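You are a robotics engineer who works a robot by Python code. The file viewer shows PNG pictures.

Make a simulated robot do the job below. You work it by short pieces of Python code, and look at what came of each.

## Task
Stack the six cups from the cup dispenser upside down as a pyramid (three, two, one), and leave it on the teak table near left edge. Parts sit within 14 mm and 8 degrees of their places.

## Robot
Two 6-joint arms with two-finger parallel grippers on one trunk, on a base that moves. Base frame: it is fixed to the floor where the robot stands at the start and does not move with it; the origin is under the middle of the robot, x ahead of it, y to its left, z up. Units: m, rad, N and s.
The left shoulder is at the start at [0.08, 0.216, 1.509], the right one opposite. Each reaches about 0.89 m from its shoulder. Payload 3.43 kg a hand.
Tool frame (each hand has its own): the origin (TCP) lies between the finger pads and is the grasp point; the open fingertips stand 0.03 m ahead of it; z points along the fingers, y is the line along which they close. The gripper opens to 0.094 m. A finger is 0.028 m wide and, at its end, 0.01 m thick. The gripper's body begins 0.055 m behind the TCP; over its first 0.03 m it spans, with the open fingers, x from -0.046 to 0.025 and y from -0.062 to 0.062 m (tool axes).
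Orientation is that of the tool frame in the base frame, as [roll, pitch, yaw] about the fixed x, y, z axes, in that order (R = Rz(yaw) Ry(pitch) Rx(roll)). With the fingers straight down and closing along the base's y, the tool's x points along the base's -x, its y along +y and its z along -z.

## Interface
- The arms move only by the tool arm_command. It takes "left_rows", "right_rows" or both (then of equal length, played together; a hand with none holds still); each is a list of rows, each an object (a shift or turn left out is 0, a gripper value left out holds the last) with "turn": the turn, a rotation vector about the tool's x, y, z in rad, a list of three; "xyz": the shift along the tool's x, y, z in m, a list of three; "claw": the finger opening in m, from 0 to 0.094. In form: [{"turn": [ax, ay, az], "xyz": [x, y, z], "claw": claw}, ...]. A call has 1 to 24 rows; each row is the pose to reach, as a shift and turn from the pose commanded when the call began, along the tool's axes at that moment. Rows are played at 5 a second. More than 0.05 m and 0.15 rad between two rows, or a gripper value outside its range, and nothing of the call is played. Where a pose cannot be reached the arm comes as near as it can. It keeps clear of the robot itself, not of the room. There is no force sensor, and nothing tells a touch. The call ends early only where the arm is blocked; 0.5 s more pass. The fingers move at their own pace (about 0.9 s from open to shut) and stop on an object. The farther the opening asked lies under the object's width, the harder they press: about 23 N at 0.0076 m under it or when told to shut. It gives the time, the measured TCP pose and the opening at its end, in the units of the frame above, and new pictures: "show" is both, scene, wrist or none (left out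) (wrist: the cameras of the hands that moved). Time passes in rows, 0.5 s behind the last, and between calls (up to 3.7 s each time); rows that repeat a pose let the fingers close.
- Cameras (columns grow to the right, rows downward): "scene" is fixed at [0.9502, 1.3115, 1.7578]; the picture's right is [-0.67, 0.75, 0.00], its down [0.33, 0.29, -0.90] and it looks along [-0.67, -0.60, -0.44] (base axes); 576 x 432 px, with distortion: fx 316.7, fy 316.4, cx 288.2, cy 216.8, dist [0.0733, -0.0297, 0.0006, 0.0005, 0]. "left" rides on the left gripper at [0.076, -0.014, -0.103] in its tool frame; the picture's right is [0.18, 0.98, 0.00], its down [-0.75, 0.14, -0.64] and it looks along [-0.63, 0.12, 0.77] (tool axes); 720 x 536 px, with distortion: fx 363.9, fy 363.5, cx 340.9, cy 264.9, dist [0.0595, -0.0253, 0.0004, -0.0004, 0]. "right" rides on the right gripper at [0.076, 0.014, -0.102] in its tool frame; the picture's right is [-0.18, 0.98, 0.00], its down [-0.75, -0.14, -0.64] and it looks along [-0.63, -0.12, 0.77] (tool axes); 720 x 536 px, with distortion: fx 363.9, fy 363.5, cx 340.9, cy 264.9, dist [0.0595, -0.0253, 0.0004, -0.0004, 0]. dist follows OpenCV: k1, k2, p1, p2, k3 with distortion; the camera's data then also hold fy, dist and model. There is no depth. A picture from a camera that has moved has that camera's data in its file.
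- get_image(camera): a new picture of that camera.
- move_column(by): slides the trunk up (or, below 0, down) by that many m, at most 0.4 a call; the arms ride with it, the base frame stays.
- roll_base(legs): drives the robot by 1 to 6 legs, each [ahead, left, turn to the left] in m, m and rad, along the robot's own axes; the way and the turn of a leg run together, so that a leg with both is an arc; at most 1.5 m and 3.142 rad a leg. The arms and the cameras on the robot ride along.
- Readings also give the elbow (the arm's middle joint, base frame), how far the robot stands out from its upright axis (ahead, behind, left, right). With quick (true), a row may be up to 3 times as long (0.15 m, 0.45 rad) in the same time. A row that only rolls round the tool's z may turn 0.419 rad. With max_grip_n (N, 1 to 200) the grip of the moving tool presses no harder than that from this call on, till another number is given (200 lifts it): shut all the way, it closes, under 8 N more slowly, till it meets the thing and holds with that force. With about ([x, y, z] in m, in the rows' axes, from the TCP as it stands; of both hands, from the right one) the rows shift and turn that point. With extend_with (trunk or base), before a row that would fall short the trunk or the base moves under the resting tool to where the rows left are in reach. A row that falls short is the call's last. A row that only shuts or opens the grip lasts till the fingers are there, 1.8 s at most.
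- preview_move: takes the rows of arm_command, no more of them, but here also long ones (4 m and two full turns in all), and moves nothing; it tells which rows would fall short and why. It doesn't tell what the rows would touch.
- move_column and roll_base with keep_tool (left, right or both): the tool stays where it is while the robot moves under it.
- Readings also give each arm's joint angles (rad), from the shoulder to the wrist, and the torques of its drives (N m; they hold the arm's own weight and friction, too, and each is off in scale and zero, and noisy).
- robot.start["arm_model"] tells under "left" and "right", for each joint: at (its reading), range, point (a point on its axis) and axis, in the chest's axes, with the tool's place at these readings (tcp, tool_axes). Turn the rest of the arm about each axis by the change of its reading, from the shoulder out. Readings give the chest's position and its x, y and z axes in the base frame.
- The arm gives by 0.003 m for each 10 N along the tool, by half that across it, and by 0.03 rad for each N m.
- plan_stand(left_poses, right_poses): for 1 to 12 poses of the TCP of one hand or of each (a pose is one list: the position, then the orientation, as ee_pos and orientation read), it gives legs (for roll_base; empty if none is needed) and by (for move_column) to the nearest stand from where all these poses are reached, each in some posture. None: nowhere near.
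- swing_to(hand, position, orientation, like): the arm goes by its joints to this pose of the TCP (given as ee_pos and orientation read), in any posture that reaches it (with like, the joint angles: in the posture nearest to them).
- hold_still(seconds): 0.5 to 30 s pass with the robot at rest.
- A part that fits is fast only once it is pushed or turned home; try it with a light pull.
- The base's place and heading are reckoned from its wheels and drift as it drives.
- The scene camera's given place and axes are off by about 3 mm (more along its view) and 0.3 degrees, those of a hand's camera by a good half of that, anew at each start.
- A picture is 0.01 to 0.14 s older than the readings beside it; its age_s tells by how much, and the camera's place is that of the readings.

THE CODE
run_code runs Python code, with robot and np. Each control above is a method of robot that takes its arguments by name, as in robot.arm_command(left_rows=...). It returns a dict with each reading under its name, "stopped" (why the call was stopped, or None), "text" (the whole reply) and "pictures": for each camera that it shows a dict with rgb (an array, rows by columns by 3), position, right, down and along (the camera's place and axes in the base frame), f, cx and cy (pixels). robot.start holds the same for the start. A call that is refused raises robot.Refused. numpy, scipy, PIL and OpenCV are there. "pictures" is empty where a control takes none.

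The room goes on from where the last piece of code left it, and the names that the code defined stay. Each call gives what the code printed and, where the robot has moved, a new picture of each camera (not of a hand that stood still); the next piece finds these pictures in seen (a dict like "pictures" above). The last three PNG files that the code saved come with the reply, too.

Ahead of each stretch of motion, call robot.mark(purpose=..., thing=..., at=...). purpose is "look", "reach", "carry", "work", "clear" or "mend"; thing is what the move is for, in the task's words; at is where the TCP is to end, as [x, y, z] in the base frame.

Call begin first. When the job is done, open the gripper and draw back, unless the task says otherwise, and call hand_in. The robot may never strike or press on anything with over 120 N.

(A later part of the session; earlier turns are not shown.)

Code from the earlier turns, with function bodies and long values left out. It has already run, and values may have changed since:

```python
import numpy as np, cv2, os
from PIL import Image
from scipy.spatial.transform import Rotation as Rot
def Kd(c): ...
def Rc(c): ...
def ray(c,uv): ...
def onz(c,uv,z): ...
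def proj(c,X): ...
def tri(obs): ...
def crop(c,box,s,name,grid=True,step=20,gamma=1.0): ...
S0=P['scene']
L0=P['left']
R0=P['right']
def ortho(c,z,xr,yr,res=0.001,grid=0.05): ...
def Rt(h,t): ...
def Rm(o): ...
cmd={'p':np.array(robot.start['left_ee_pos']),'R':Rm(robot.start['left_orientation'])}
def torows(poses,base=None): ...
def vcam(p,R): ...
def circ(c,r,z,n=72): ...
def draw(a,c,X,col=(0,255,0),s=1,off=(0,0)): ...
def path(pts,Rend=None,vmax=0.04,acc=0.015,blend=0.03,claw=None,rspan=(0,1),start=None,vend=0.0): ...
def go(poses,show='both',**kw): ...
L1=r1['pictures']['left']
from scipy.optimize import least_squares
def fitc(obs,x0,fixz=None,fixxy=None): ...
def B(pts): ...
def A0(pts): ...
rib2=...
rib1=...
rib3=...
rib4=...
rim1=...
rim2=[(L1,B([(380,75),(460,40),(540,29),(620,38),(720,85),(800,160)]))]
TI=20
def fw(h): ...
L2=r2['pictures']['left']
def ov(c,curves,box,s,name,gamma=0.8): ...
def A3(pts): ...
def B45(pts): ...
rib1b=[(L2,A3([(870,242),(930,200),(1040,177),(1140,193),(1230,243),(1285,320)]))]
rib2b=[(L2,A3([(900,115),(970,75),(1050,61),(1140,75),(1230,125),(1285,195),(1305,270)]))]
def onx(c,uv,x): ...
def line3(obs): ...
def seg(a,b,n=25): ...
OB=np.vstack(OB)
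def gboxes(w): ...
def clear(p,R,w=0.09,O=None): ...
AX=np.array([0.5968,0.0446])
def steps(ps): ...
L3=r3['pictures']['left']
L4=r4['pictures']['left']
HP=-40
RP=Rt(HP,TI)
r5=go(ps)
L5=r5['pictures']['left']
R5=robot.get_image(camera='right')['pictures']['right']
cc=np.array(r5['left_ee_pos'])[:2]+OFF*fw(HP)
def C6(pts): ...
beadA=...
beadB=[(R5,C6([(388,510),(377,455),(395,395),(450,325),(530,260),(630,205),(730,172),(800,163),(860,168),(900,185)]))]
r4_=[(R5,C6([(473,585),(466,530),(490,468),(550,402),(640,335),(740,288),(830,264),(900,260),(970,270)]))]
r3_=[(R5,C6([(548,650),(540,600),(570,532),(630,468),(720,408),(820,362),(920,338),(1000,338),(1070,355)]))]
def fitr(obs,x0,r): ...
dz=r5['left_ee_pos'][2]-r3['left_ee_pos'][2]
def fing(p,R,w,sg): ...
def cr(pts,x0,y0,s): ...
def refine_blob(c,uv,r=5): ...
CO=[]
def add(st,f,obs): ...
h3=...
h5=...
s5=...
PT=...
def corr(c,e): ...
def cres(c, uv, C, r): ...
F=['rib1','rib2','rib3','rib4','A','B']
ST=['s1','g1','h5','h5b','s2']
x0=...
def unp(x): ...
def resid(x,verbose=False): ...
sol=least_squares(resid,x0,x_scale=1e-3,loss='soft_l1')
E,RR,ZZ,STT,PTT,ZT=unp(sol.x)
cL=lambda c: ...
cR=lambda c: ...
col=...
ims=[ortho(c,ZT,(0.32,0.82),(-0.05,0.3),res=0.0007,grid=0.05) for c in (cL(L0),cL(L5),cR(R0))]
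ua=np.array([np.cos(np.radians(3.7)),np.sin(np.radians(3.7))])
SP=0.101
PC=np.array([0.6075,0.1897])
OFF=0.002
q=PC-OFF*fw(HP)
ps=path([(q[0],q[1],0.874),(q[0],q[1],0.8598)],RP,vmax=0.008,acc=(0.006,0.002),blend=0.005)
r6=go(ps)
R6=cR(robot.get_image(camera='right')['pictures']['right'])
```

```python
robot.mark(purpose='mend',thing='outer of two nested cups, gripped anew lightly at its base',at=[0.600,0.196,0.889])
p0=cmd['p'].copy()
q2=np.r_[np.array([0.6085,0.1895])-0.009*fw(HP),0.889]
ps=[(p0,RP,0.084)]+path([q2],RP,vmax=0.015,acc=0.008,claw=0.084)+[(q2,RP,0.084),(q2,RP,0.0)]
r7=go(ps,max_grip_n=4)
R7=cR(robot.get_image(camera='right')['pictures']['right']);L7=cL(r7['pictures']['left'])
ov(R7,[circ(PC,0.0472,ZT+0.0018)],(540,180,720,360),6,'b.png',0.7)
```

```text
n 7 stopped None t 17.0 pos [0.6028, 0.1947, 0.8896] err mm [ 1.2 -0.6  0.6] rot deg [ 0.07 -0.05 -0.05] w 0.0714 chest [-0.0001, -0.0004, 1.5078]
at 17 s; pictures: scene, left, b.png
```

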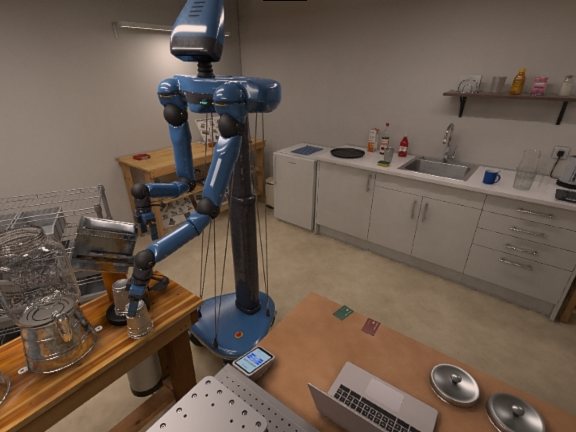

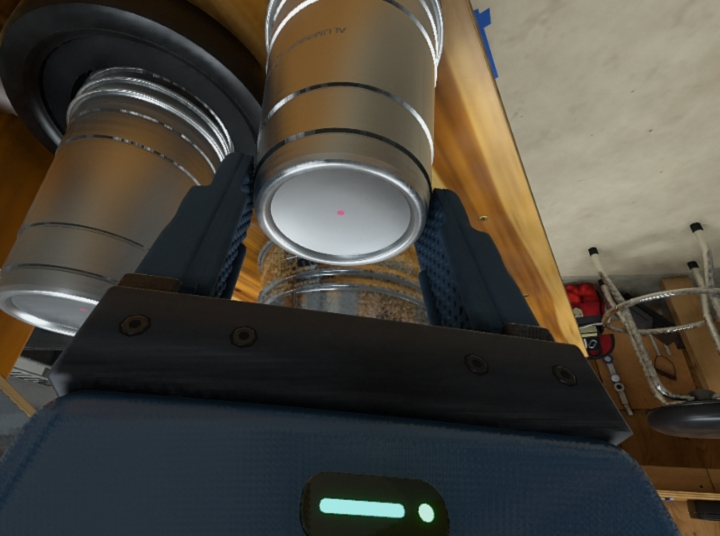

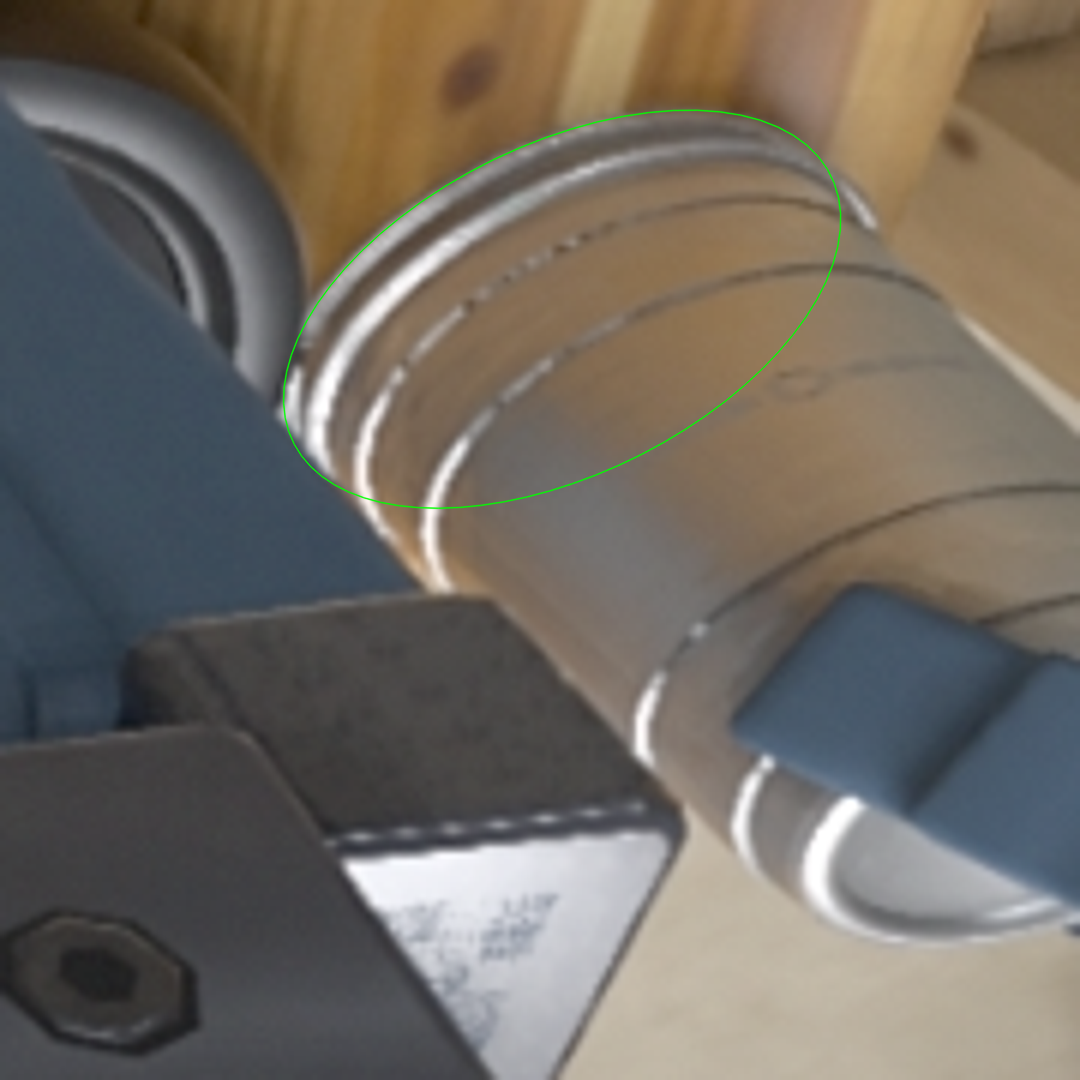

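```python
r8=go(path([q2+[0,0,0.03]],RP,vmax=0.008,acc=(0.002,0.006)))
R8=cR(robot.get_image(camera='right')['pictures']['right']);L8=cL(r8['pictures']['left'])
ov(R8,[circ(PC,0.0472,ZT+0.0018)],(540,180,720,360),6,'b.png',0.7)
```

```text
n 7 stopped None t 18.7 pos [0.6019, 0.1955, 0.9183] err mm [ 0.3  0.2 -0.7] rot deg [ 0.14  0.04 -0.05] w 0.0704 chest [0.0004, -0.0002, 1.5077]
at 19 s; pictures: scene, left, b.png
```

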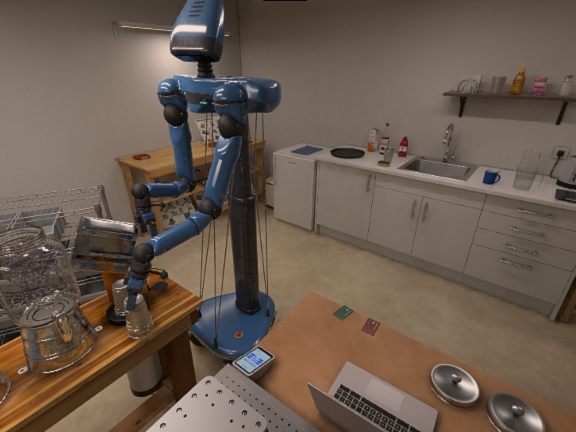

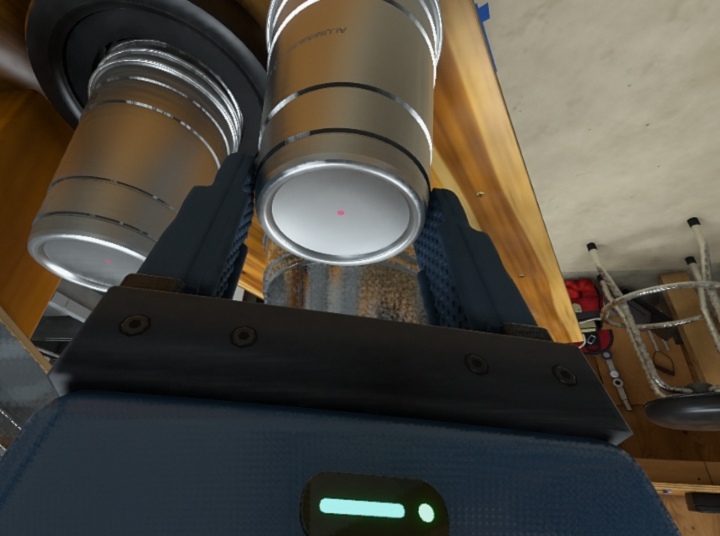

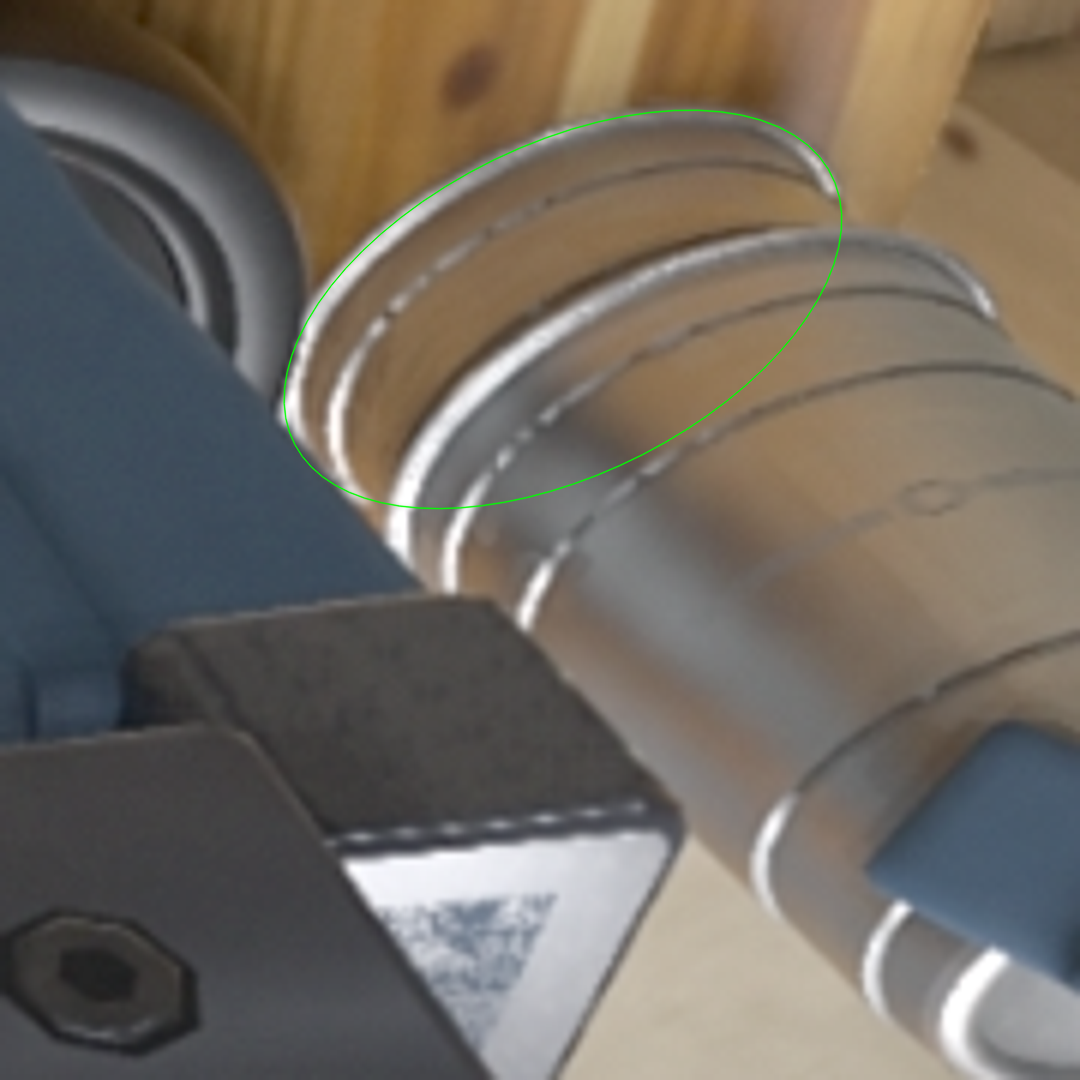

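```python
def cupcurves(xy,zb,feat=('rib1','rib2','rib3','rib4','A')):
    # zb: height of the rim's underside
    z1=zb+0.0018-ZZ['A']
    return [circ(xy,RR[f],z1+ZZ[f]) for f in feat]
def fitcup(obs,x0,tilt=False):
    def res(x):
        z1=x[2]+0.0018-ZZ['A']
        return np.concatenate([cres(c,np.array(uv,float),np.r_[x[:2],z1+ZZ[f]],RR[f]) for f,c,uv in obs])
    s=least_squares(res,np.array(x0,float),x_scale=1e-3,loss='soft_l1');return s.x,np.round(np.sqrt(np.mean(s.fun**2)),2)
oC=[('A',R8,C6([(293,400),(305,338),(360,270),(450,192),(550,140),(650,116),(730,118),(795,148),(830,188)])),('rib4',R8,C6([(345,478),(336,420),(360,350),(420,281),(490,233),(600,182),(720,163),(800,175)]))]
print('C',fitcup(oC,[*PC,ZT]))
oH=[('A',R8,C6([(403,550),(402,500),(440,425),(520,347),(620,285),(720,249),(820,236),(900,245),(960,275),(988,310)])),('rib4',R8,C6([(450,585),(458,525),(510,452),(600,380),(700,327),(800,296),(880,290),(960,302)])),('rib3',R8,C6([(527,620),(560,552),(640,476),(760,411),(880,374),(970,367),(1060,386)])),('rib2',R8,C6([(775,910),(762,860),(790,800),(860,738),(930,693),(1070,638)])),('rib1',R8,C6([(880,1005),(873,960),(903,908)]))]
xH,e=fitcup(oH,[*PC,ZT+0.04]);print('held (right cam)',xH,e,np.array(r8['left_ee_pos'])-xH)
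p8=np.array(r8['left_ee_pos'])
ov(L8,cupcurves(p8[:2]+0.007*fw(HP),p8[2]-0.133)+cupcurves(STT['s2'][:2],STT['s2'][2]+ZZ['A']-0.0018),(0,0,500,320),3,'a.png')
```

```text
C (array([0.6123, 0.1939, 0.7408]), np.float64(0.48))
held (right cam) [0.6085 0.1895 0.7863] 0.59 [-0.0066  0.006   0.132 ]
at 19 s; pictures: a.png
```

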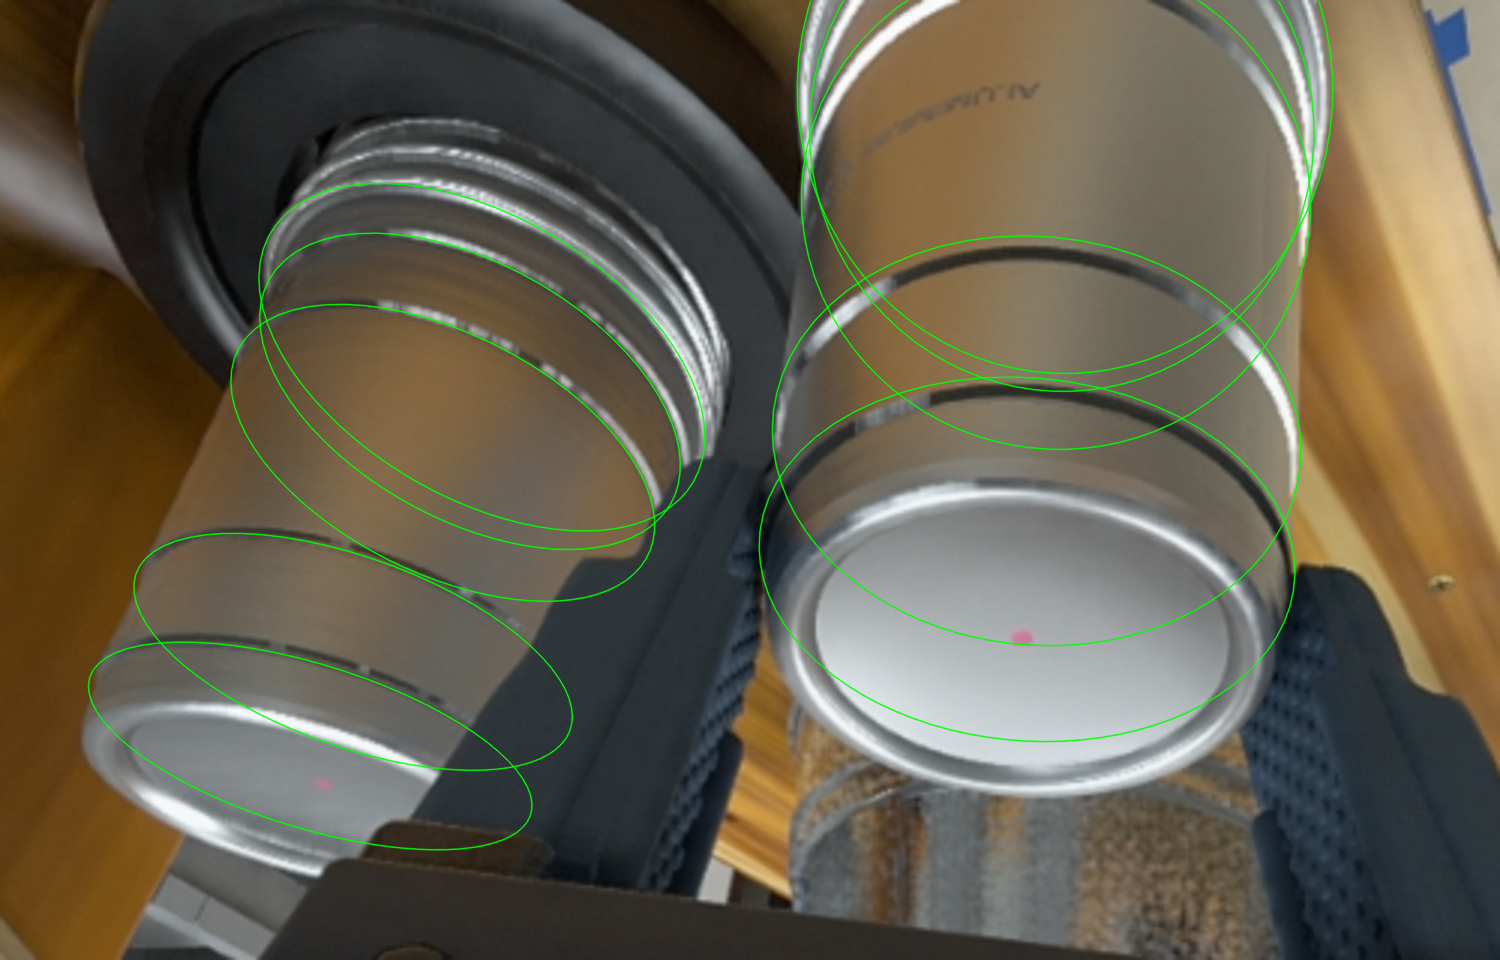

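```python
PC=np.array([0.6085,0.1897]);PB=PC-SP*ua;PA=PC-2*SP*ua;OFF=0.009
qb=PB-OFF*fw(HP);zb=ZT+0.132+0.0005
robot.mark(purpose='carry',thing='second cup, to the middle of the bottom row',at=[float(qb[0]),float(qb[1]),float(zb)])
p0=cmd['p']
ps=path([(p0[0],p0[1],1.03),(qb[0]-0.004,qb[1],1.03),(qb[0]-0.003,qb[1],0.91),(qb[0],qb[1],zb)],RP,vmax=0.028,acc=(0.01,0.004),blend=[0.03,0.045,0.02])
print(len(ps),steps(ps)[0],robot.preview_move(left_rows=torows(ps))['text'])
def rcup(h):  # outer radius at height h above the rim
    return np.interp(h,[0,0.004,0.005,0.012,0.031,0.085,0.106,0.114,0.119],[0.0487,0.0487,0.0455,0.044,0.0423,0.038,0.036,0.0345,0.031])
def cupgap(xy,zb,xy2,zb2):
    d=np.linalg.norm(np.array(xy)-xy2);zs=np.linspace(max(zb,zb2),min(zb,zb2)+0.119,30)
    if zs[-1]<zs[0]: return np.hypot(zs[0]-zs[-1],max(0,d-0.08))
    g_=(d-rcup(zs-zb)-rcup(zs-zb2)).min()
    if zb>zb2 and g_<0: return 0.0455-d-rcup(zb-zb2)
    return g_
print([round(cupgap(p[:2]+OFF*fw(HP),p[2]-0.132,PC,ZT)*1e3) for p,R,c in ps])
```

```text
17 [0.006 0.015 0.025 0.028 0.027 0.027 0.028 0.028 0.027 0.028 0.026 0.022
 0.018 0.014 0.01  0.006 0.002] every row is in reach
[4, 6, 8, 12, 23, 34, 34, 29, 23, 19, 17, 15, 13, 11, 8, 4, 4]
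at 19 s; pictures: scene
```

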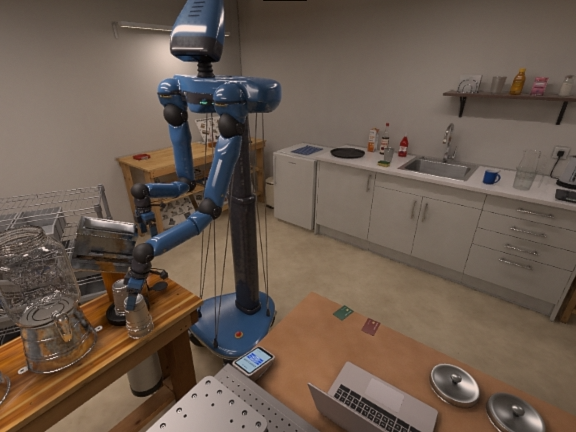

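```python
r9=go(ps)
R9=cR(robot.get_image(camera='right')['pictures']['right']);L9=cL(r9['pictures']['left'])
ov(R9,cupcurves(PC,ZT,('A',))+cupcurves(PB,ZT,('A','rib3')),(540,100,720,320),5,'b.png',0.7)
p9=np.array(r9['left_ee_pos'])
ov(L9,cupcurves(p9[:2]+OFF*fw(HP),p9[2]-0.132)+cupcurves(PC,ZT),(100,0,720,340),2.4,'a.png')
```

```text
n 17 stopped None t 22.3 pos [0.5012, 0.1896, 0.8784] err mm [0.4 0.6 0.5] rot deg [ 0.1   0.07 -0.19] w 0.0704 chest [0.0002, -0.0002, 1.5078]
at 22 s; pictures: scene, left, b.png, a.png
```

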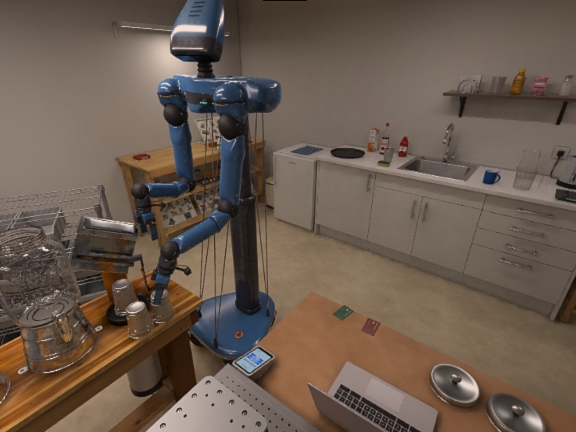

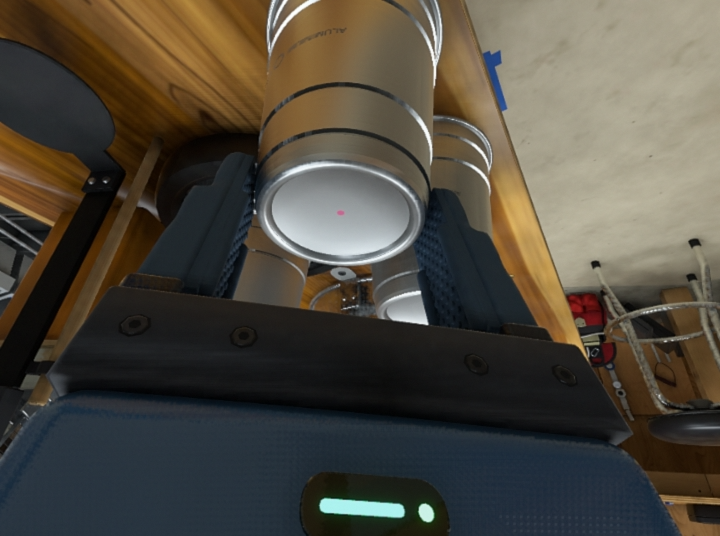

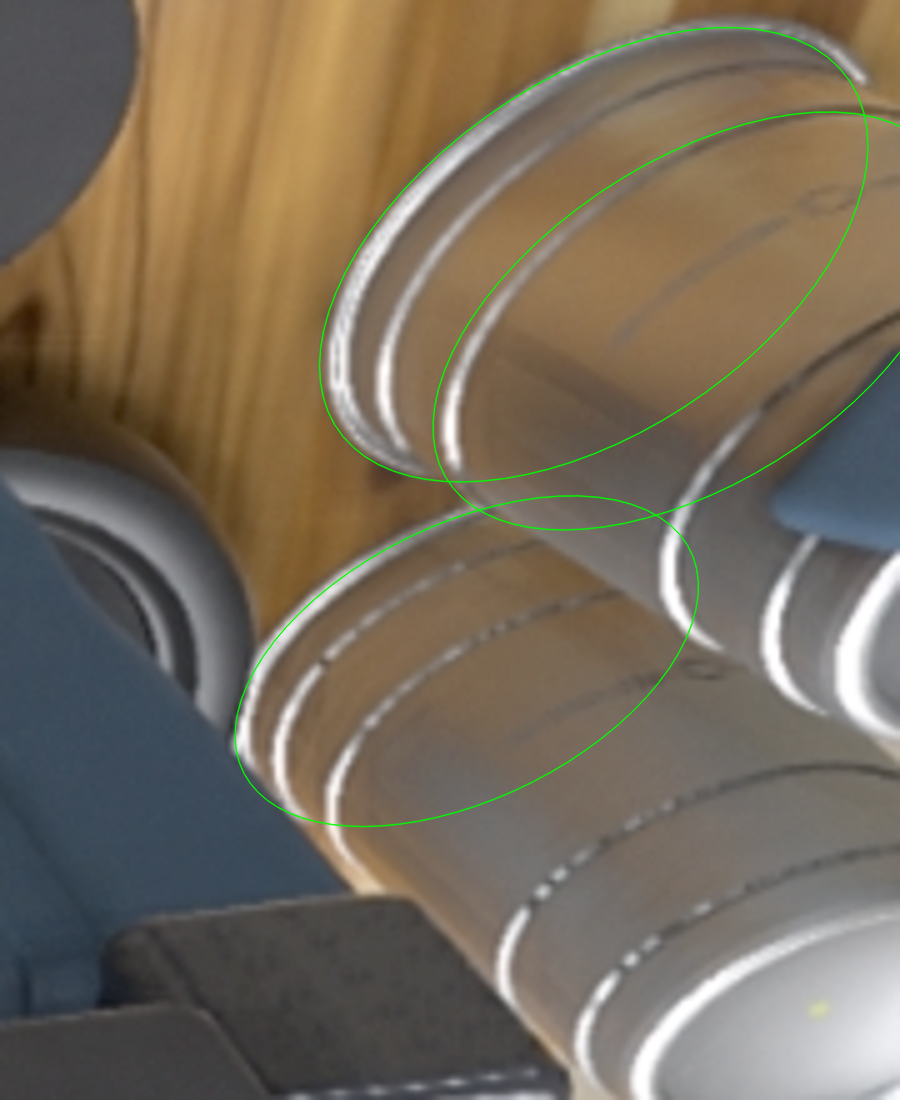

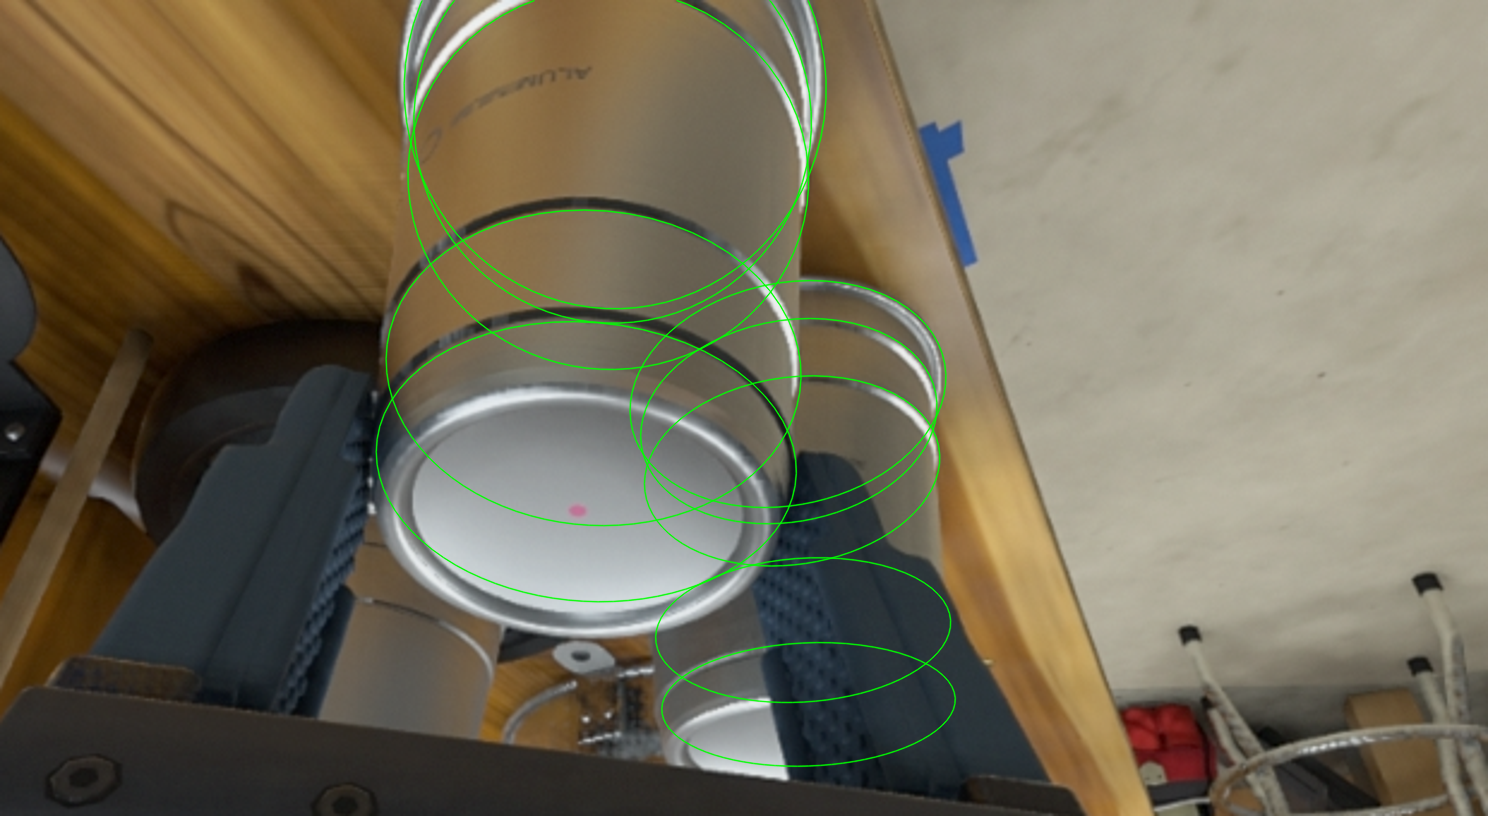

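```python
for a,b in [((546,877),(213,754)),((612,745),(325,545))]:
    print(tri([(cL(L1),B45([a])[0]),(cL(L2),A3([b])[0])]))
OB=OB+np.array([-0.001,0.002,0.002])
def cuppts(xy,zb):
    return np.vstack([circ(xy,rcup(h),zb+h,60) for h in np.r_[0.002,np.linspace(0.01,0.119,20)]]+[circ(xy,r,zb+0.119,30) for r in (0.01,0.02)])
def check(ps,cups,w):
    a=[min(clear(p,R,w).values()) for p,R,c in ps]
    print('device mm',np.round(np.array(a)*1e3).astype(int))
    if cups:
        O=np.vstack([cuppts(*c) for c in cups])
        cs=[clear(p,R,w,O) for p,R,c in ps]
        print('cups mm',[(min(c,key=c.get),round(min(c.values())*1e3)) for c in cs])
AX=np.array([0.5950,0.0471]);OFF=0.0085;WO=0.084;HZ=0.132
H=-52;RG=Rt(H,TI);g=np.r_[AX-OFF*fw(H),0.7812+HZ]
p0=cmd['p'].copy()
ps=path([(p0[0],p0[1],0.925),(0.575,0.085,0.965),(g[0],g[1],0.945),g],RG,vmax=0.035,acc=(0.012,0.006),blend=[0.025,0.03,0.015],claw=WO,rspan=(0.15,0.7))
print(steps(ps));check(ps,[(PC,ZT),(PB,ZT),(AX,0.7812)],WO)
```

```text
(array([0.5311, 0.0124, 0.9767]), [array([-0.6, -0.4]), array([1.6, 0.8])])
(array([0.5314, 0.0115, 0.9557]), [array([-0., -0.]), array([0., 0.])])
(array([0.006, 0.016, 0.026, 0.032, 0.033, 0.032, 0.029, 0.023, 0.018,
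       0.013, 0.008, 0.003]), array([0.   , 0.   , 0.019, 0.051, 0.051, 0.051, 0.036, 0.   , 0.   ,
       0.   , 0.   , 0.   ]))
device mm [93 93 86 62 41 33 22 16 14 13 13 13]
cups mm [('fingL', 6), ('fingL', 12), ('fingR', 28), ('fingR', 41), ('fingR', 49), ('fingL', 41), ('fingL', 36), ('fingL', 24), ('fingL', 13), ('fingL', 7), ('fingR', 6), ('fingL', 6)]
at 22 s; pictures: none, as the robot has not moved
```

```python
robot.mark(purpose='clear',thing='second cup',at=[float(p0[0]),float(p0[1]),0.925])
r=go([(p0,RP,WO)],show='none')
robot.mark(purpose='reach',thing='third cup in the cup dispenser',at=[float(v) for v in g])
r10=go(ps+[(g,RG,WO),(g,RG,0.0)],max_grip_n=4)
R10=cR(robot.get_image(camera='right')['pictures']['right']);L10=cL(r10['pictures']['left'])
ov(R10,cupcurves(PC,ZT,('A',))+cupcurves(PB,ZT,('A','rib3')),(540,100,720,320),4,'b.png',0.7)
p=np.array(r10['left_ee_pos'])
ov(L10,cupcurves(p[:2]+OFF*fw(H),p[2]-HZ),(160,0,560,300),2.4,'a.png')
```

```text
n 1 stopped None t 23.1 pos [0.5012, 0.1907, 0.8766] err mm [ 0.4  1.7 -1.3] rot deg [ 0.1   0.07 -0.19] w 0.0845 chest [0.0006, -0.0001, 1.5077]
n 14 stopped None t 27.3 pos [0.5897, 0.0541, 0.9126] err mm [-0.1  0.3 -0.6] rot deg [ 0.26 -0.04  0.13] w 0.0717 chest [0.0005, -0.0002, 1.5077]
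at 27 s; pictures: scene, left, b.png, a.png
```

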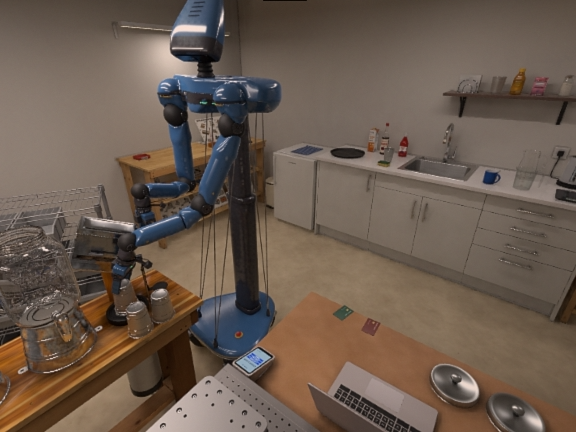

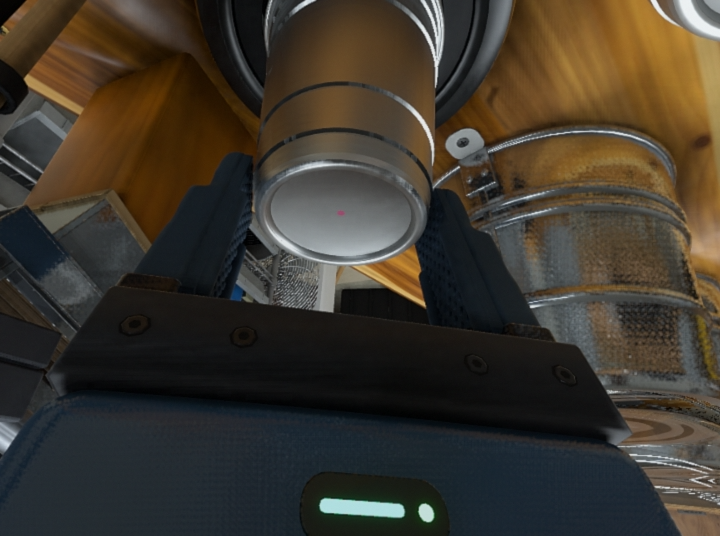

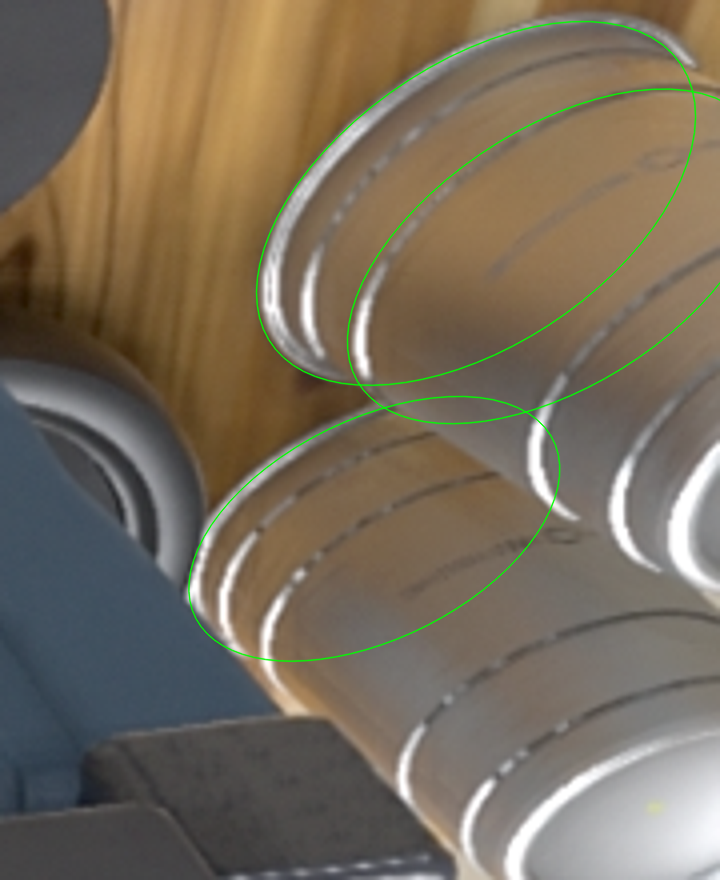

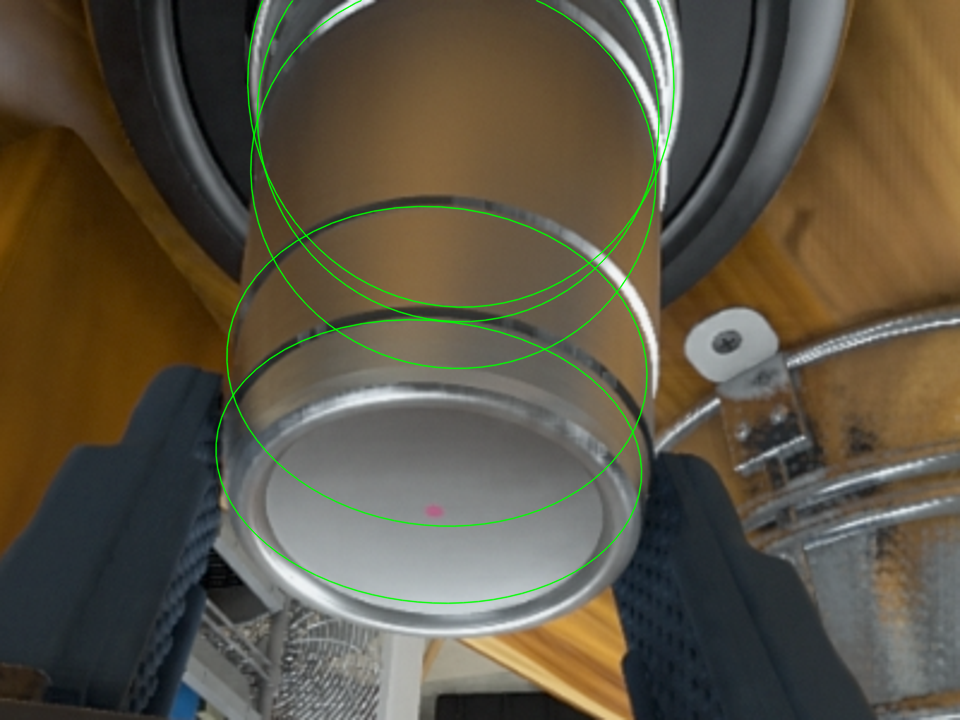

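```python
def checkheld(ps,hs,cups):
    o=[];dv=[]
    for (p,R,c) in ps:
        f=-(R[:,0][:2]);f=f/np.linalg.norm(f);xy=p[:2]+OFF*f;zb=p[2]-HZ
        o.append(round(min(cupgap(xy,zb,*cu) for cu in cups)*1e3))
        h=OB[:,2]-zb;m=(h>0)&(h<0.12)
        dv.append(round(((np.linalg.norm(OB[m,:2]-xy,axis=1)-rcup(h[m])).min() if m.any() else 0.2)*1e3))
    print('held-cups',o);print('held-device',dv)
PB=PB+np.array([-0.0003,0.001])
HP=-35;RP=Rt(HP,TI)
qa=PA-OFF*fw(HP)+np.array([0,-0.001]);za=ZT+HZ+0.0005
ps=path([(g[0],g[1],1.06),(0.55,0.115,1.06),(qa[0]-0.004,qa[1],1.01),(qa[0]-0.002,qa[1],za+0.02)],RP,vmax=0.04,acc=(0.003,0.007),blend=[0.025,0.05,0.06],rspan=(0.35,0.8))
print(len(ps),steps(ps),robot.preview_move(left_rows=torows(ps+[(np.r_[qa,za],RP,None)]))['text'])
check(ps,[(PC,ZT),(PB,ZT)],0.072);checkheld(ps,None,[(PC,ZT),(PB,ZT),(AX,0.7812)])
```

```text
22 (array([0.002, 0.005, 0.007, 0.01 , 0.013, 0.016, 0.019, 0.021, 0.024,
       0.026, 0.029, 0.032, 0.035, 0.038, 0.039, 0.038, 0.036, 0.03 ,
       0.023, 0.017, 0.01 , 0.004]), array([0.   , 0.   , 0.   , 0.   , 0.   , 0.   , 0.   , 0.   , 0.   ,
       0.   , 0.009, 0.045, 0.049, 0.053, 0.053, 0.053, 0.035, 0.   ,
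       0.   , 0.   , 0.   , 0.   ])) every row is in reach
device mm [ 19  19  19  19  19  19  19  19  26  44  59  65  64  66  85 109 127 131
 131 131 130 130]
cups mm [('fingR', 73), ('fingR', 75), ('fingR', 78), ('fingR', 83), ('fingR', 90), ('fingR', 100), ('fingR', 114), ('fingR', 131), ('fingR', 151), ('fingR', 171), ('fingR', 168), ('fingR', 161), ('fingR', 153), ('fingR', 142), ('fingR', 131), ('fingR', 119), ('fingR', 99), ('fingR', 74), ('fingR', 54), ('fingR', 43), ('fingR', 37), ('fingR', 35)]
held-cups [-3, 0, 2, 3, 4, 5, 6, 8, 13, 23, 28, 25, 28, 43, 32, 15, 15, 16, 14, 12, 11, 11]
held-device [48, 48, 48, 48, 43, 40, 36, 34, 32, 30, 34, 35, 38, 49, 71, 93, 112, 116, 116, 112, 116, 117]
at 27 s; pictures: scene
```

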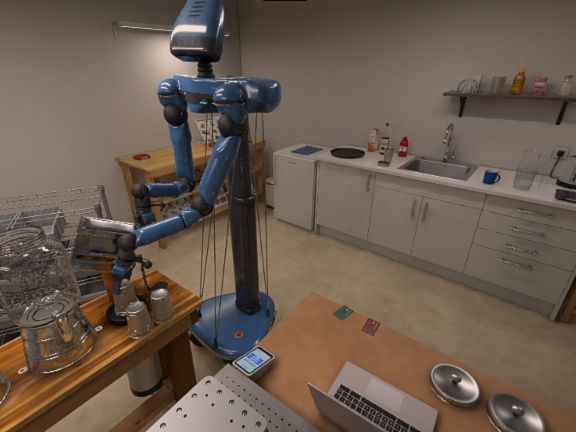

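```python
ps=path([(g[0],g[1],1.062),(0.55,0.115,1.062),(qa[0]-0.004,qa[1],1.03),(qa[0]-0.002,qa[1],za+0.02)],RP,vmax=0.04,acc=(0.003,0.007),blend=[0.025,0.05,0.055],rspan=(0.35,0.8))
t=robot.preview_move(left_rows=torows(ps))['text'];print(len(ps),t);checkheld(ps,None,[(PC,ZT),(PB,ZT),(AX,0.7812)])
assert t.startswith('every')
robot.mark(purpose='carry',thing='third cup, to the near end of the bottom row',at=[float(qa[0]),float(qa[1]),float(za)])
r11=go(ps)
R11=cR(robot.get_image(camera='right')['pictures']['right']);L11=cL(r11['pictures']['left'])
p=np.array(r11['left_ee_pos'])
ov(R11,cupcurves(p[:2]+OFF*fw(HP),p[2]-HZ,('A','rib3'))+cupcurves(PB,ZT,('A',)),(540,0,720,220),5,'b.png',0.7)
ov(L11,cupcurves(p[:2]+OFF*fw(HP),p[2]-HZ)+cupcurves(PB,ZT),(100,0,720,340),2.4,'a.png')
crop(r11['pictures']['scene'],(95,265,205,350),11,'c.png',grid=False,gamma=0.7)
```

```text
22 every row is in reach
held-cups [-3, 0, 2, 3, 4, 5, 7, 9, 3, 27, 30, 27, 37, 50, 43, 27, 19, 16, 14, 12, 11, 11]
held-device [48, 48, 48, 49, 42, 40, 36, 34, 32, 29, 36, 48, 39, 54, 77, 104, 112, 113, 115, 112, 116, 117]
n 22 stopped None t 32.0 pos [0.3981, 0.1797, 0.898] err mm [ 0.1 -0.8  0.1] rot deg [ 0.19 -0.06 -0.26] w 0.0706 chest [0.0006, -0.0001, 1.5077]
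at 32 s; pictures: scene, left, b.png, a.png, c.png
```

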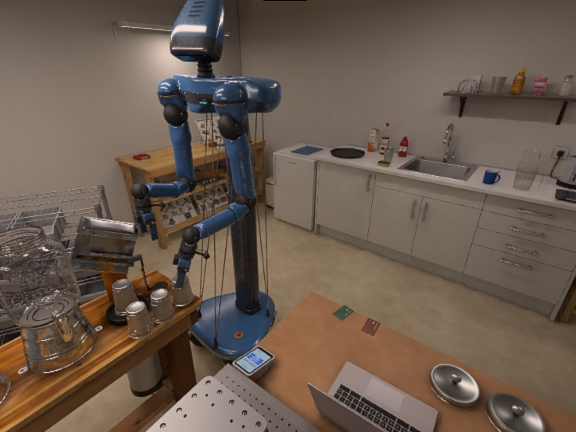

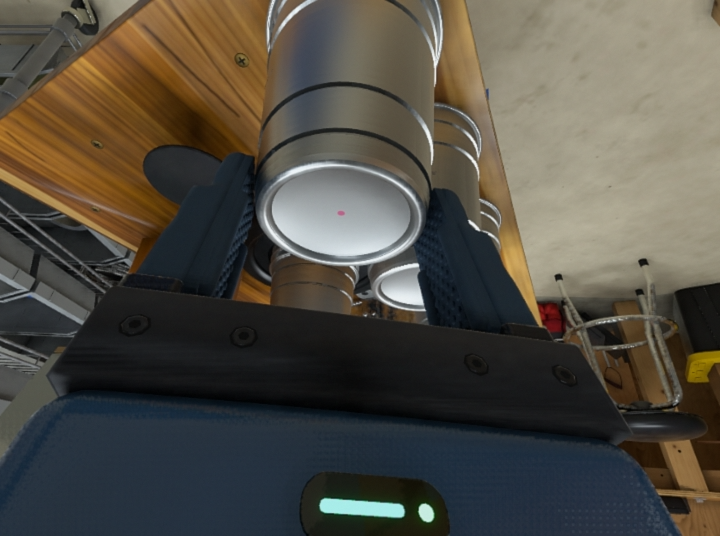

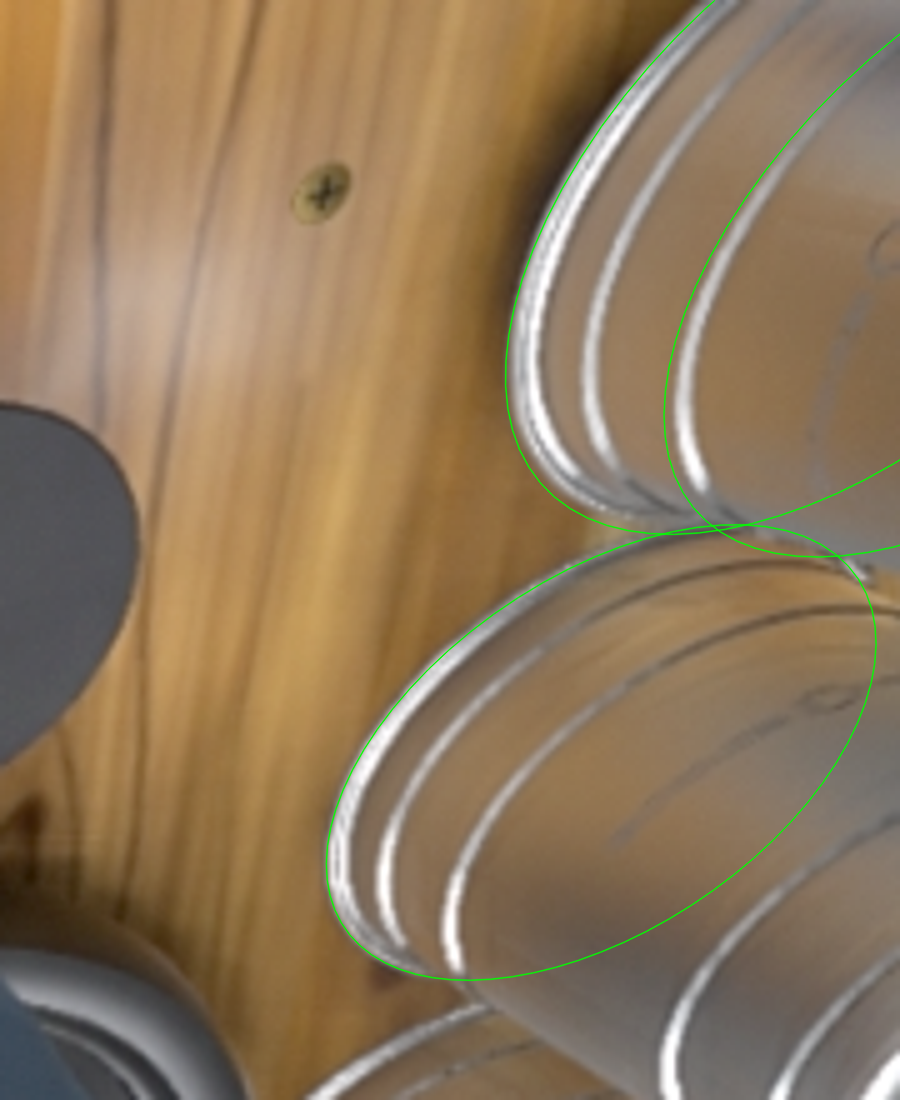

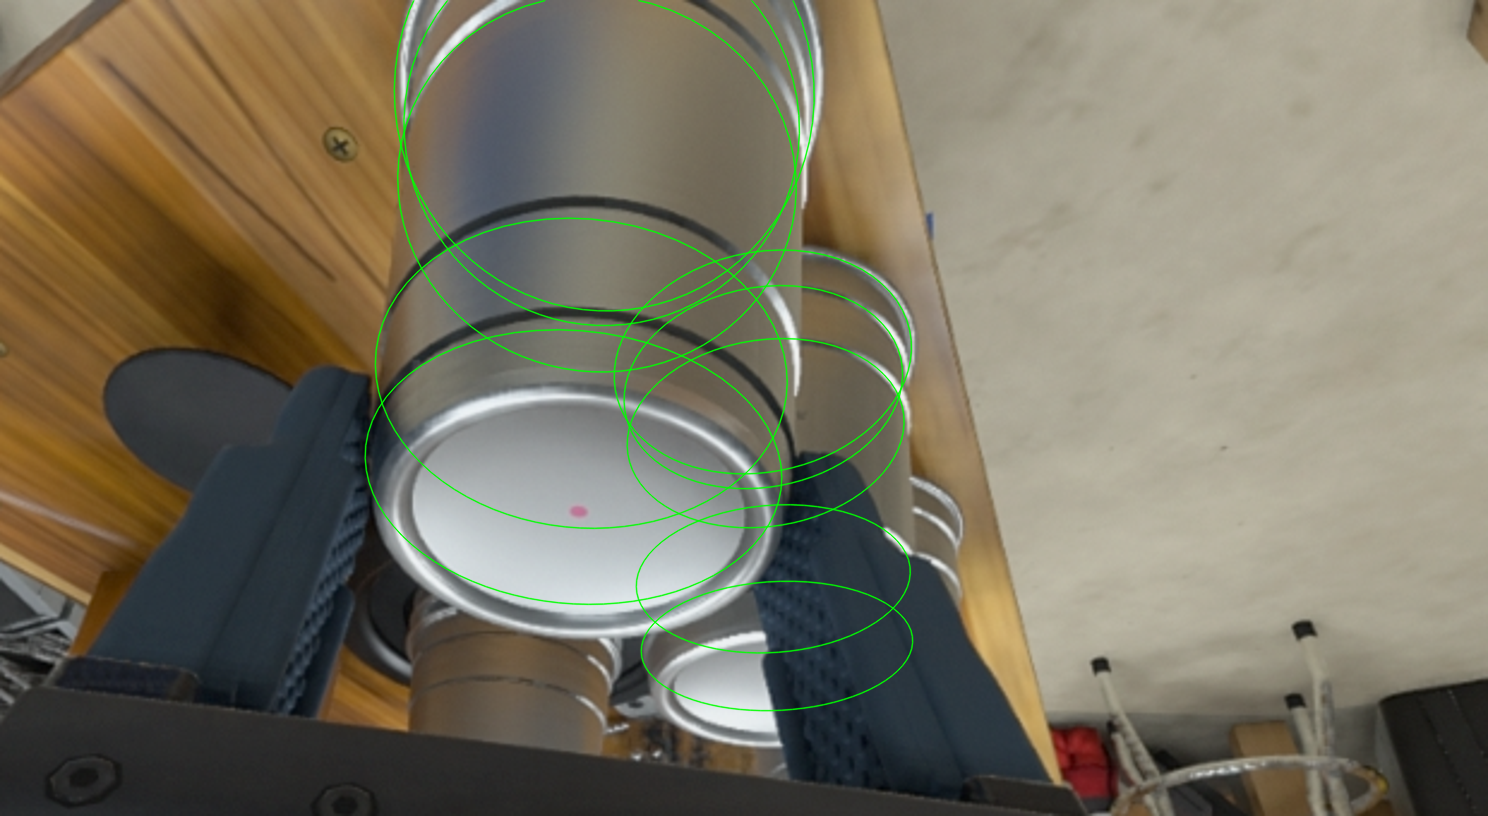

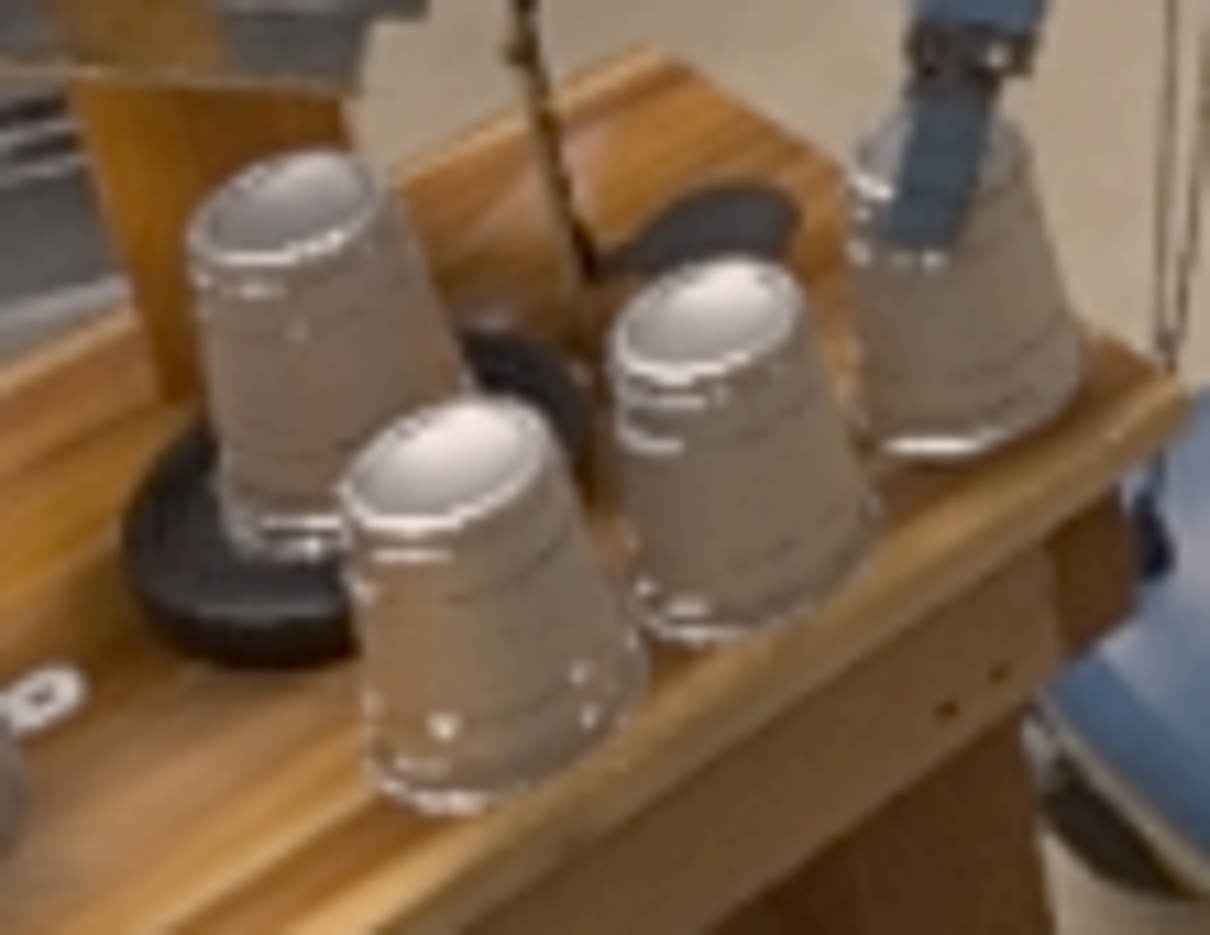

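```python
def sshift(Sa,Sb,box=(109,276,125,294)):
    x0,y0,x1,y1=box
    f=lambda S:cv2.resize(cv2.cvtColor(S['rgb'],cv2.COLOR_RGB2GRAY)[y0-4:y1+4,x0-4:x1+4].astype('f4'),None,fx=10,fy=10,interpolation=cv2.INTER_CUBIC)
    a=f(Sa)[40:-40,40:-40];m=cv2.matchTemplate(f(Sb),a,cv2.TM_CCOEFF_NORMED);_,v,_,l=cv2.minMaxLoc(m);return (np.array(l)-40)/10,round(v,3)
S11=r11['pictures']['scene']
print('stack shift px vs start',sshift(S0,S11),'vs cup3',sshift(r9['pictures']['scene'],S11),'px per 10mm',proj(S0,[*AX,0.91])-proj(S0,[*AX,0.90]))
pa=np.r_[qa,za-0.0005]
r12=go(path([pa],RP,vmax=0.008,acc=(0.006,0.002))+[(pa,RP,None)],show='none')
robot.mark(purpose='clear',thing='third cup',at=[float(pa[0]),float(pa[1]),0.93])
r=go([(pa,RP,WO)],show='none')
ps=path([(pa[0],pa[1],0.94),(0.52,0.135,0.965),(0.578,0.08,0.965),(g[0],g[1],0.945),g],RG,vmax=0.04,acc=(0.012,0.006),blend=[0.025,0.05,0.02,0.015],claw=WO,rspan=(0.15,0.7))
print(steps(ps));check(ps,[(PC,ZT),(PB,ZT),(PA,ZT),(AX,0.7812)],WO)
```

```text
stack shift px vs start (array([0., 0.]), 0.98) vs cup3 (array([0., 0.]), 0.992) px per 10mm [-0.5302 -1.9069]
n 7 stopped None t 33.5 pos [0.4004, 0.1816, 0.8777] err mm [0.4 1.1 0.3] rot deg [ 0.2  -0.14 -0.24] w 0.0706 chest [-0.0, -0.0003, 1.5078]
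n 1 stopped None t 34.3 pos [0.401, 0.1808, 0.8769] err mm [ 1.   0.3 -0.5] rot deg [ 0.23 -0.01 -0.32] w 0.0848 chest [0.0006, -0.0001, 1.5077]
(array([0.006, 0.016, 0.027, 0.034, 0.037, 0.037, 0.037, 0.034, 0.029,
       0.024, 0.018, 0.013, 0.008, 0.003]), array([0.   , 0.   , 0.   , 0.059, 0.061, 0.061, 0.061, 0.054, 0.   ,
       0.   , 0.   , 0.   , 0.   , 0.   ]))
device mm [128 128 127 105  76  53  34  28  20  16  14  13  13  13]
cups mm [('fingR', 6), ('fingR', 11), ('fingR', 31), ('fingL', 49), ('fingR', 55), ('fingR', 62), ('fingR', 68), ('fingL', 51), ('fingL', 39), ('fingL', 24), ('fingL', 13), ('fingL', 7), ('fingR', 6), ('fingL', 6)]
at 34 s; pictures: scene, left
```

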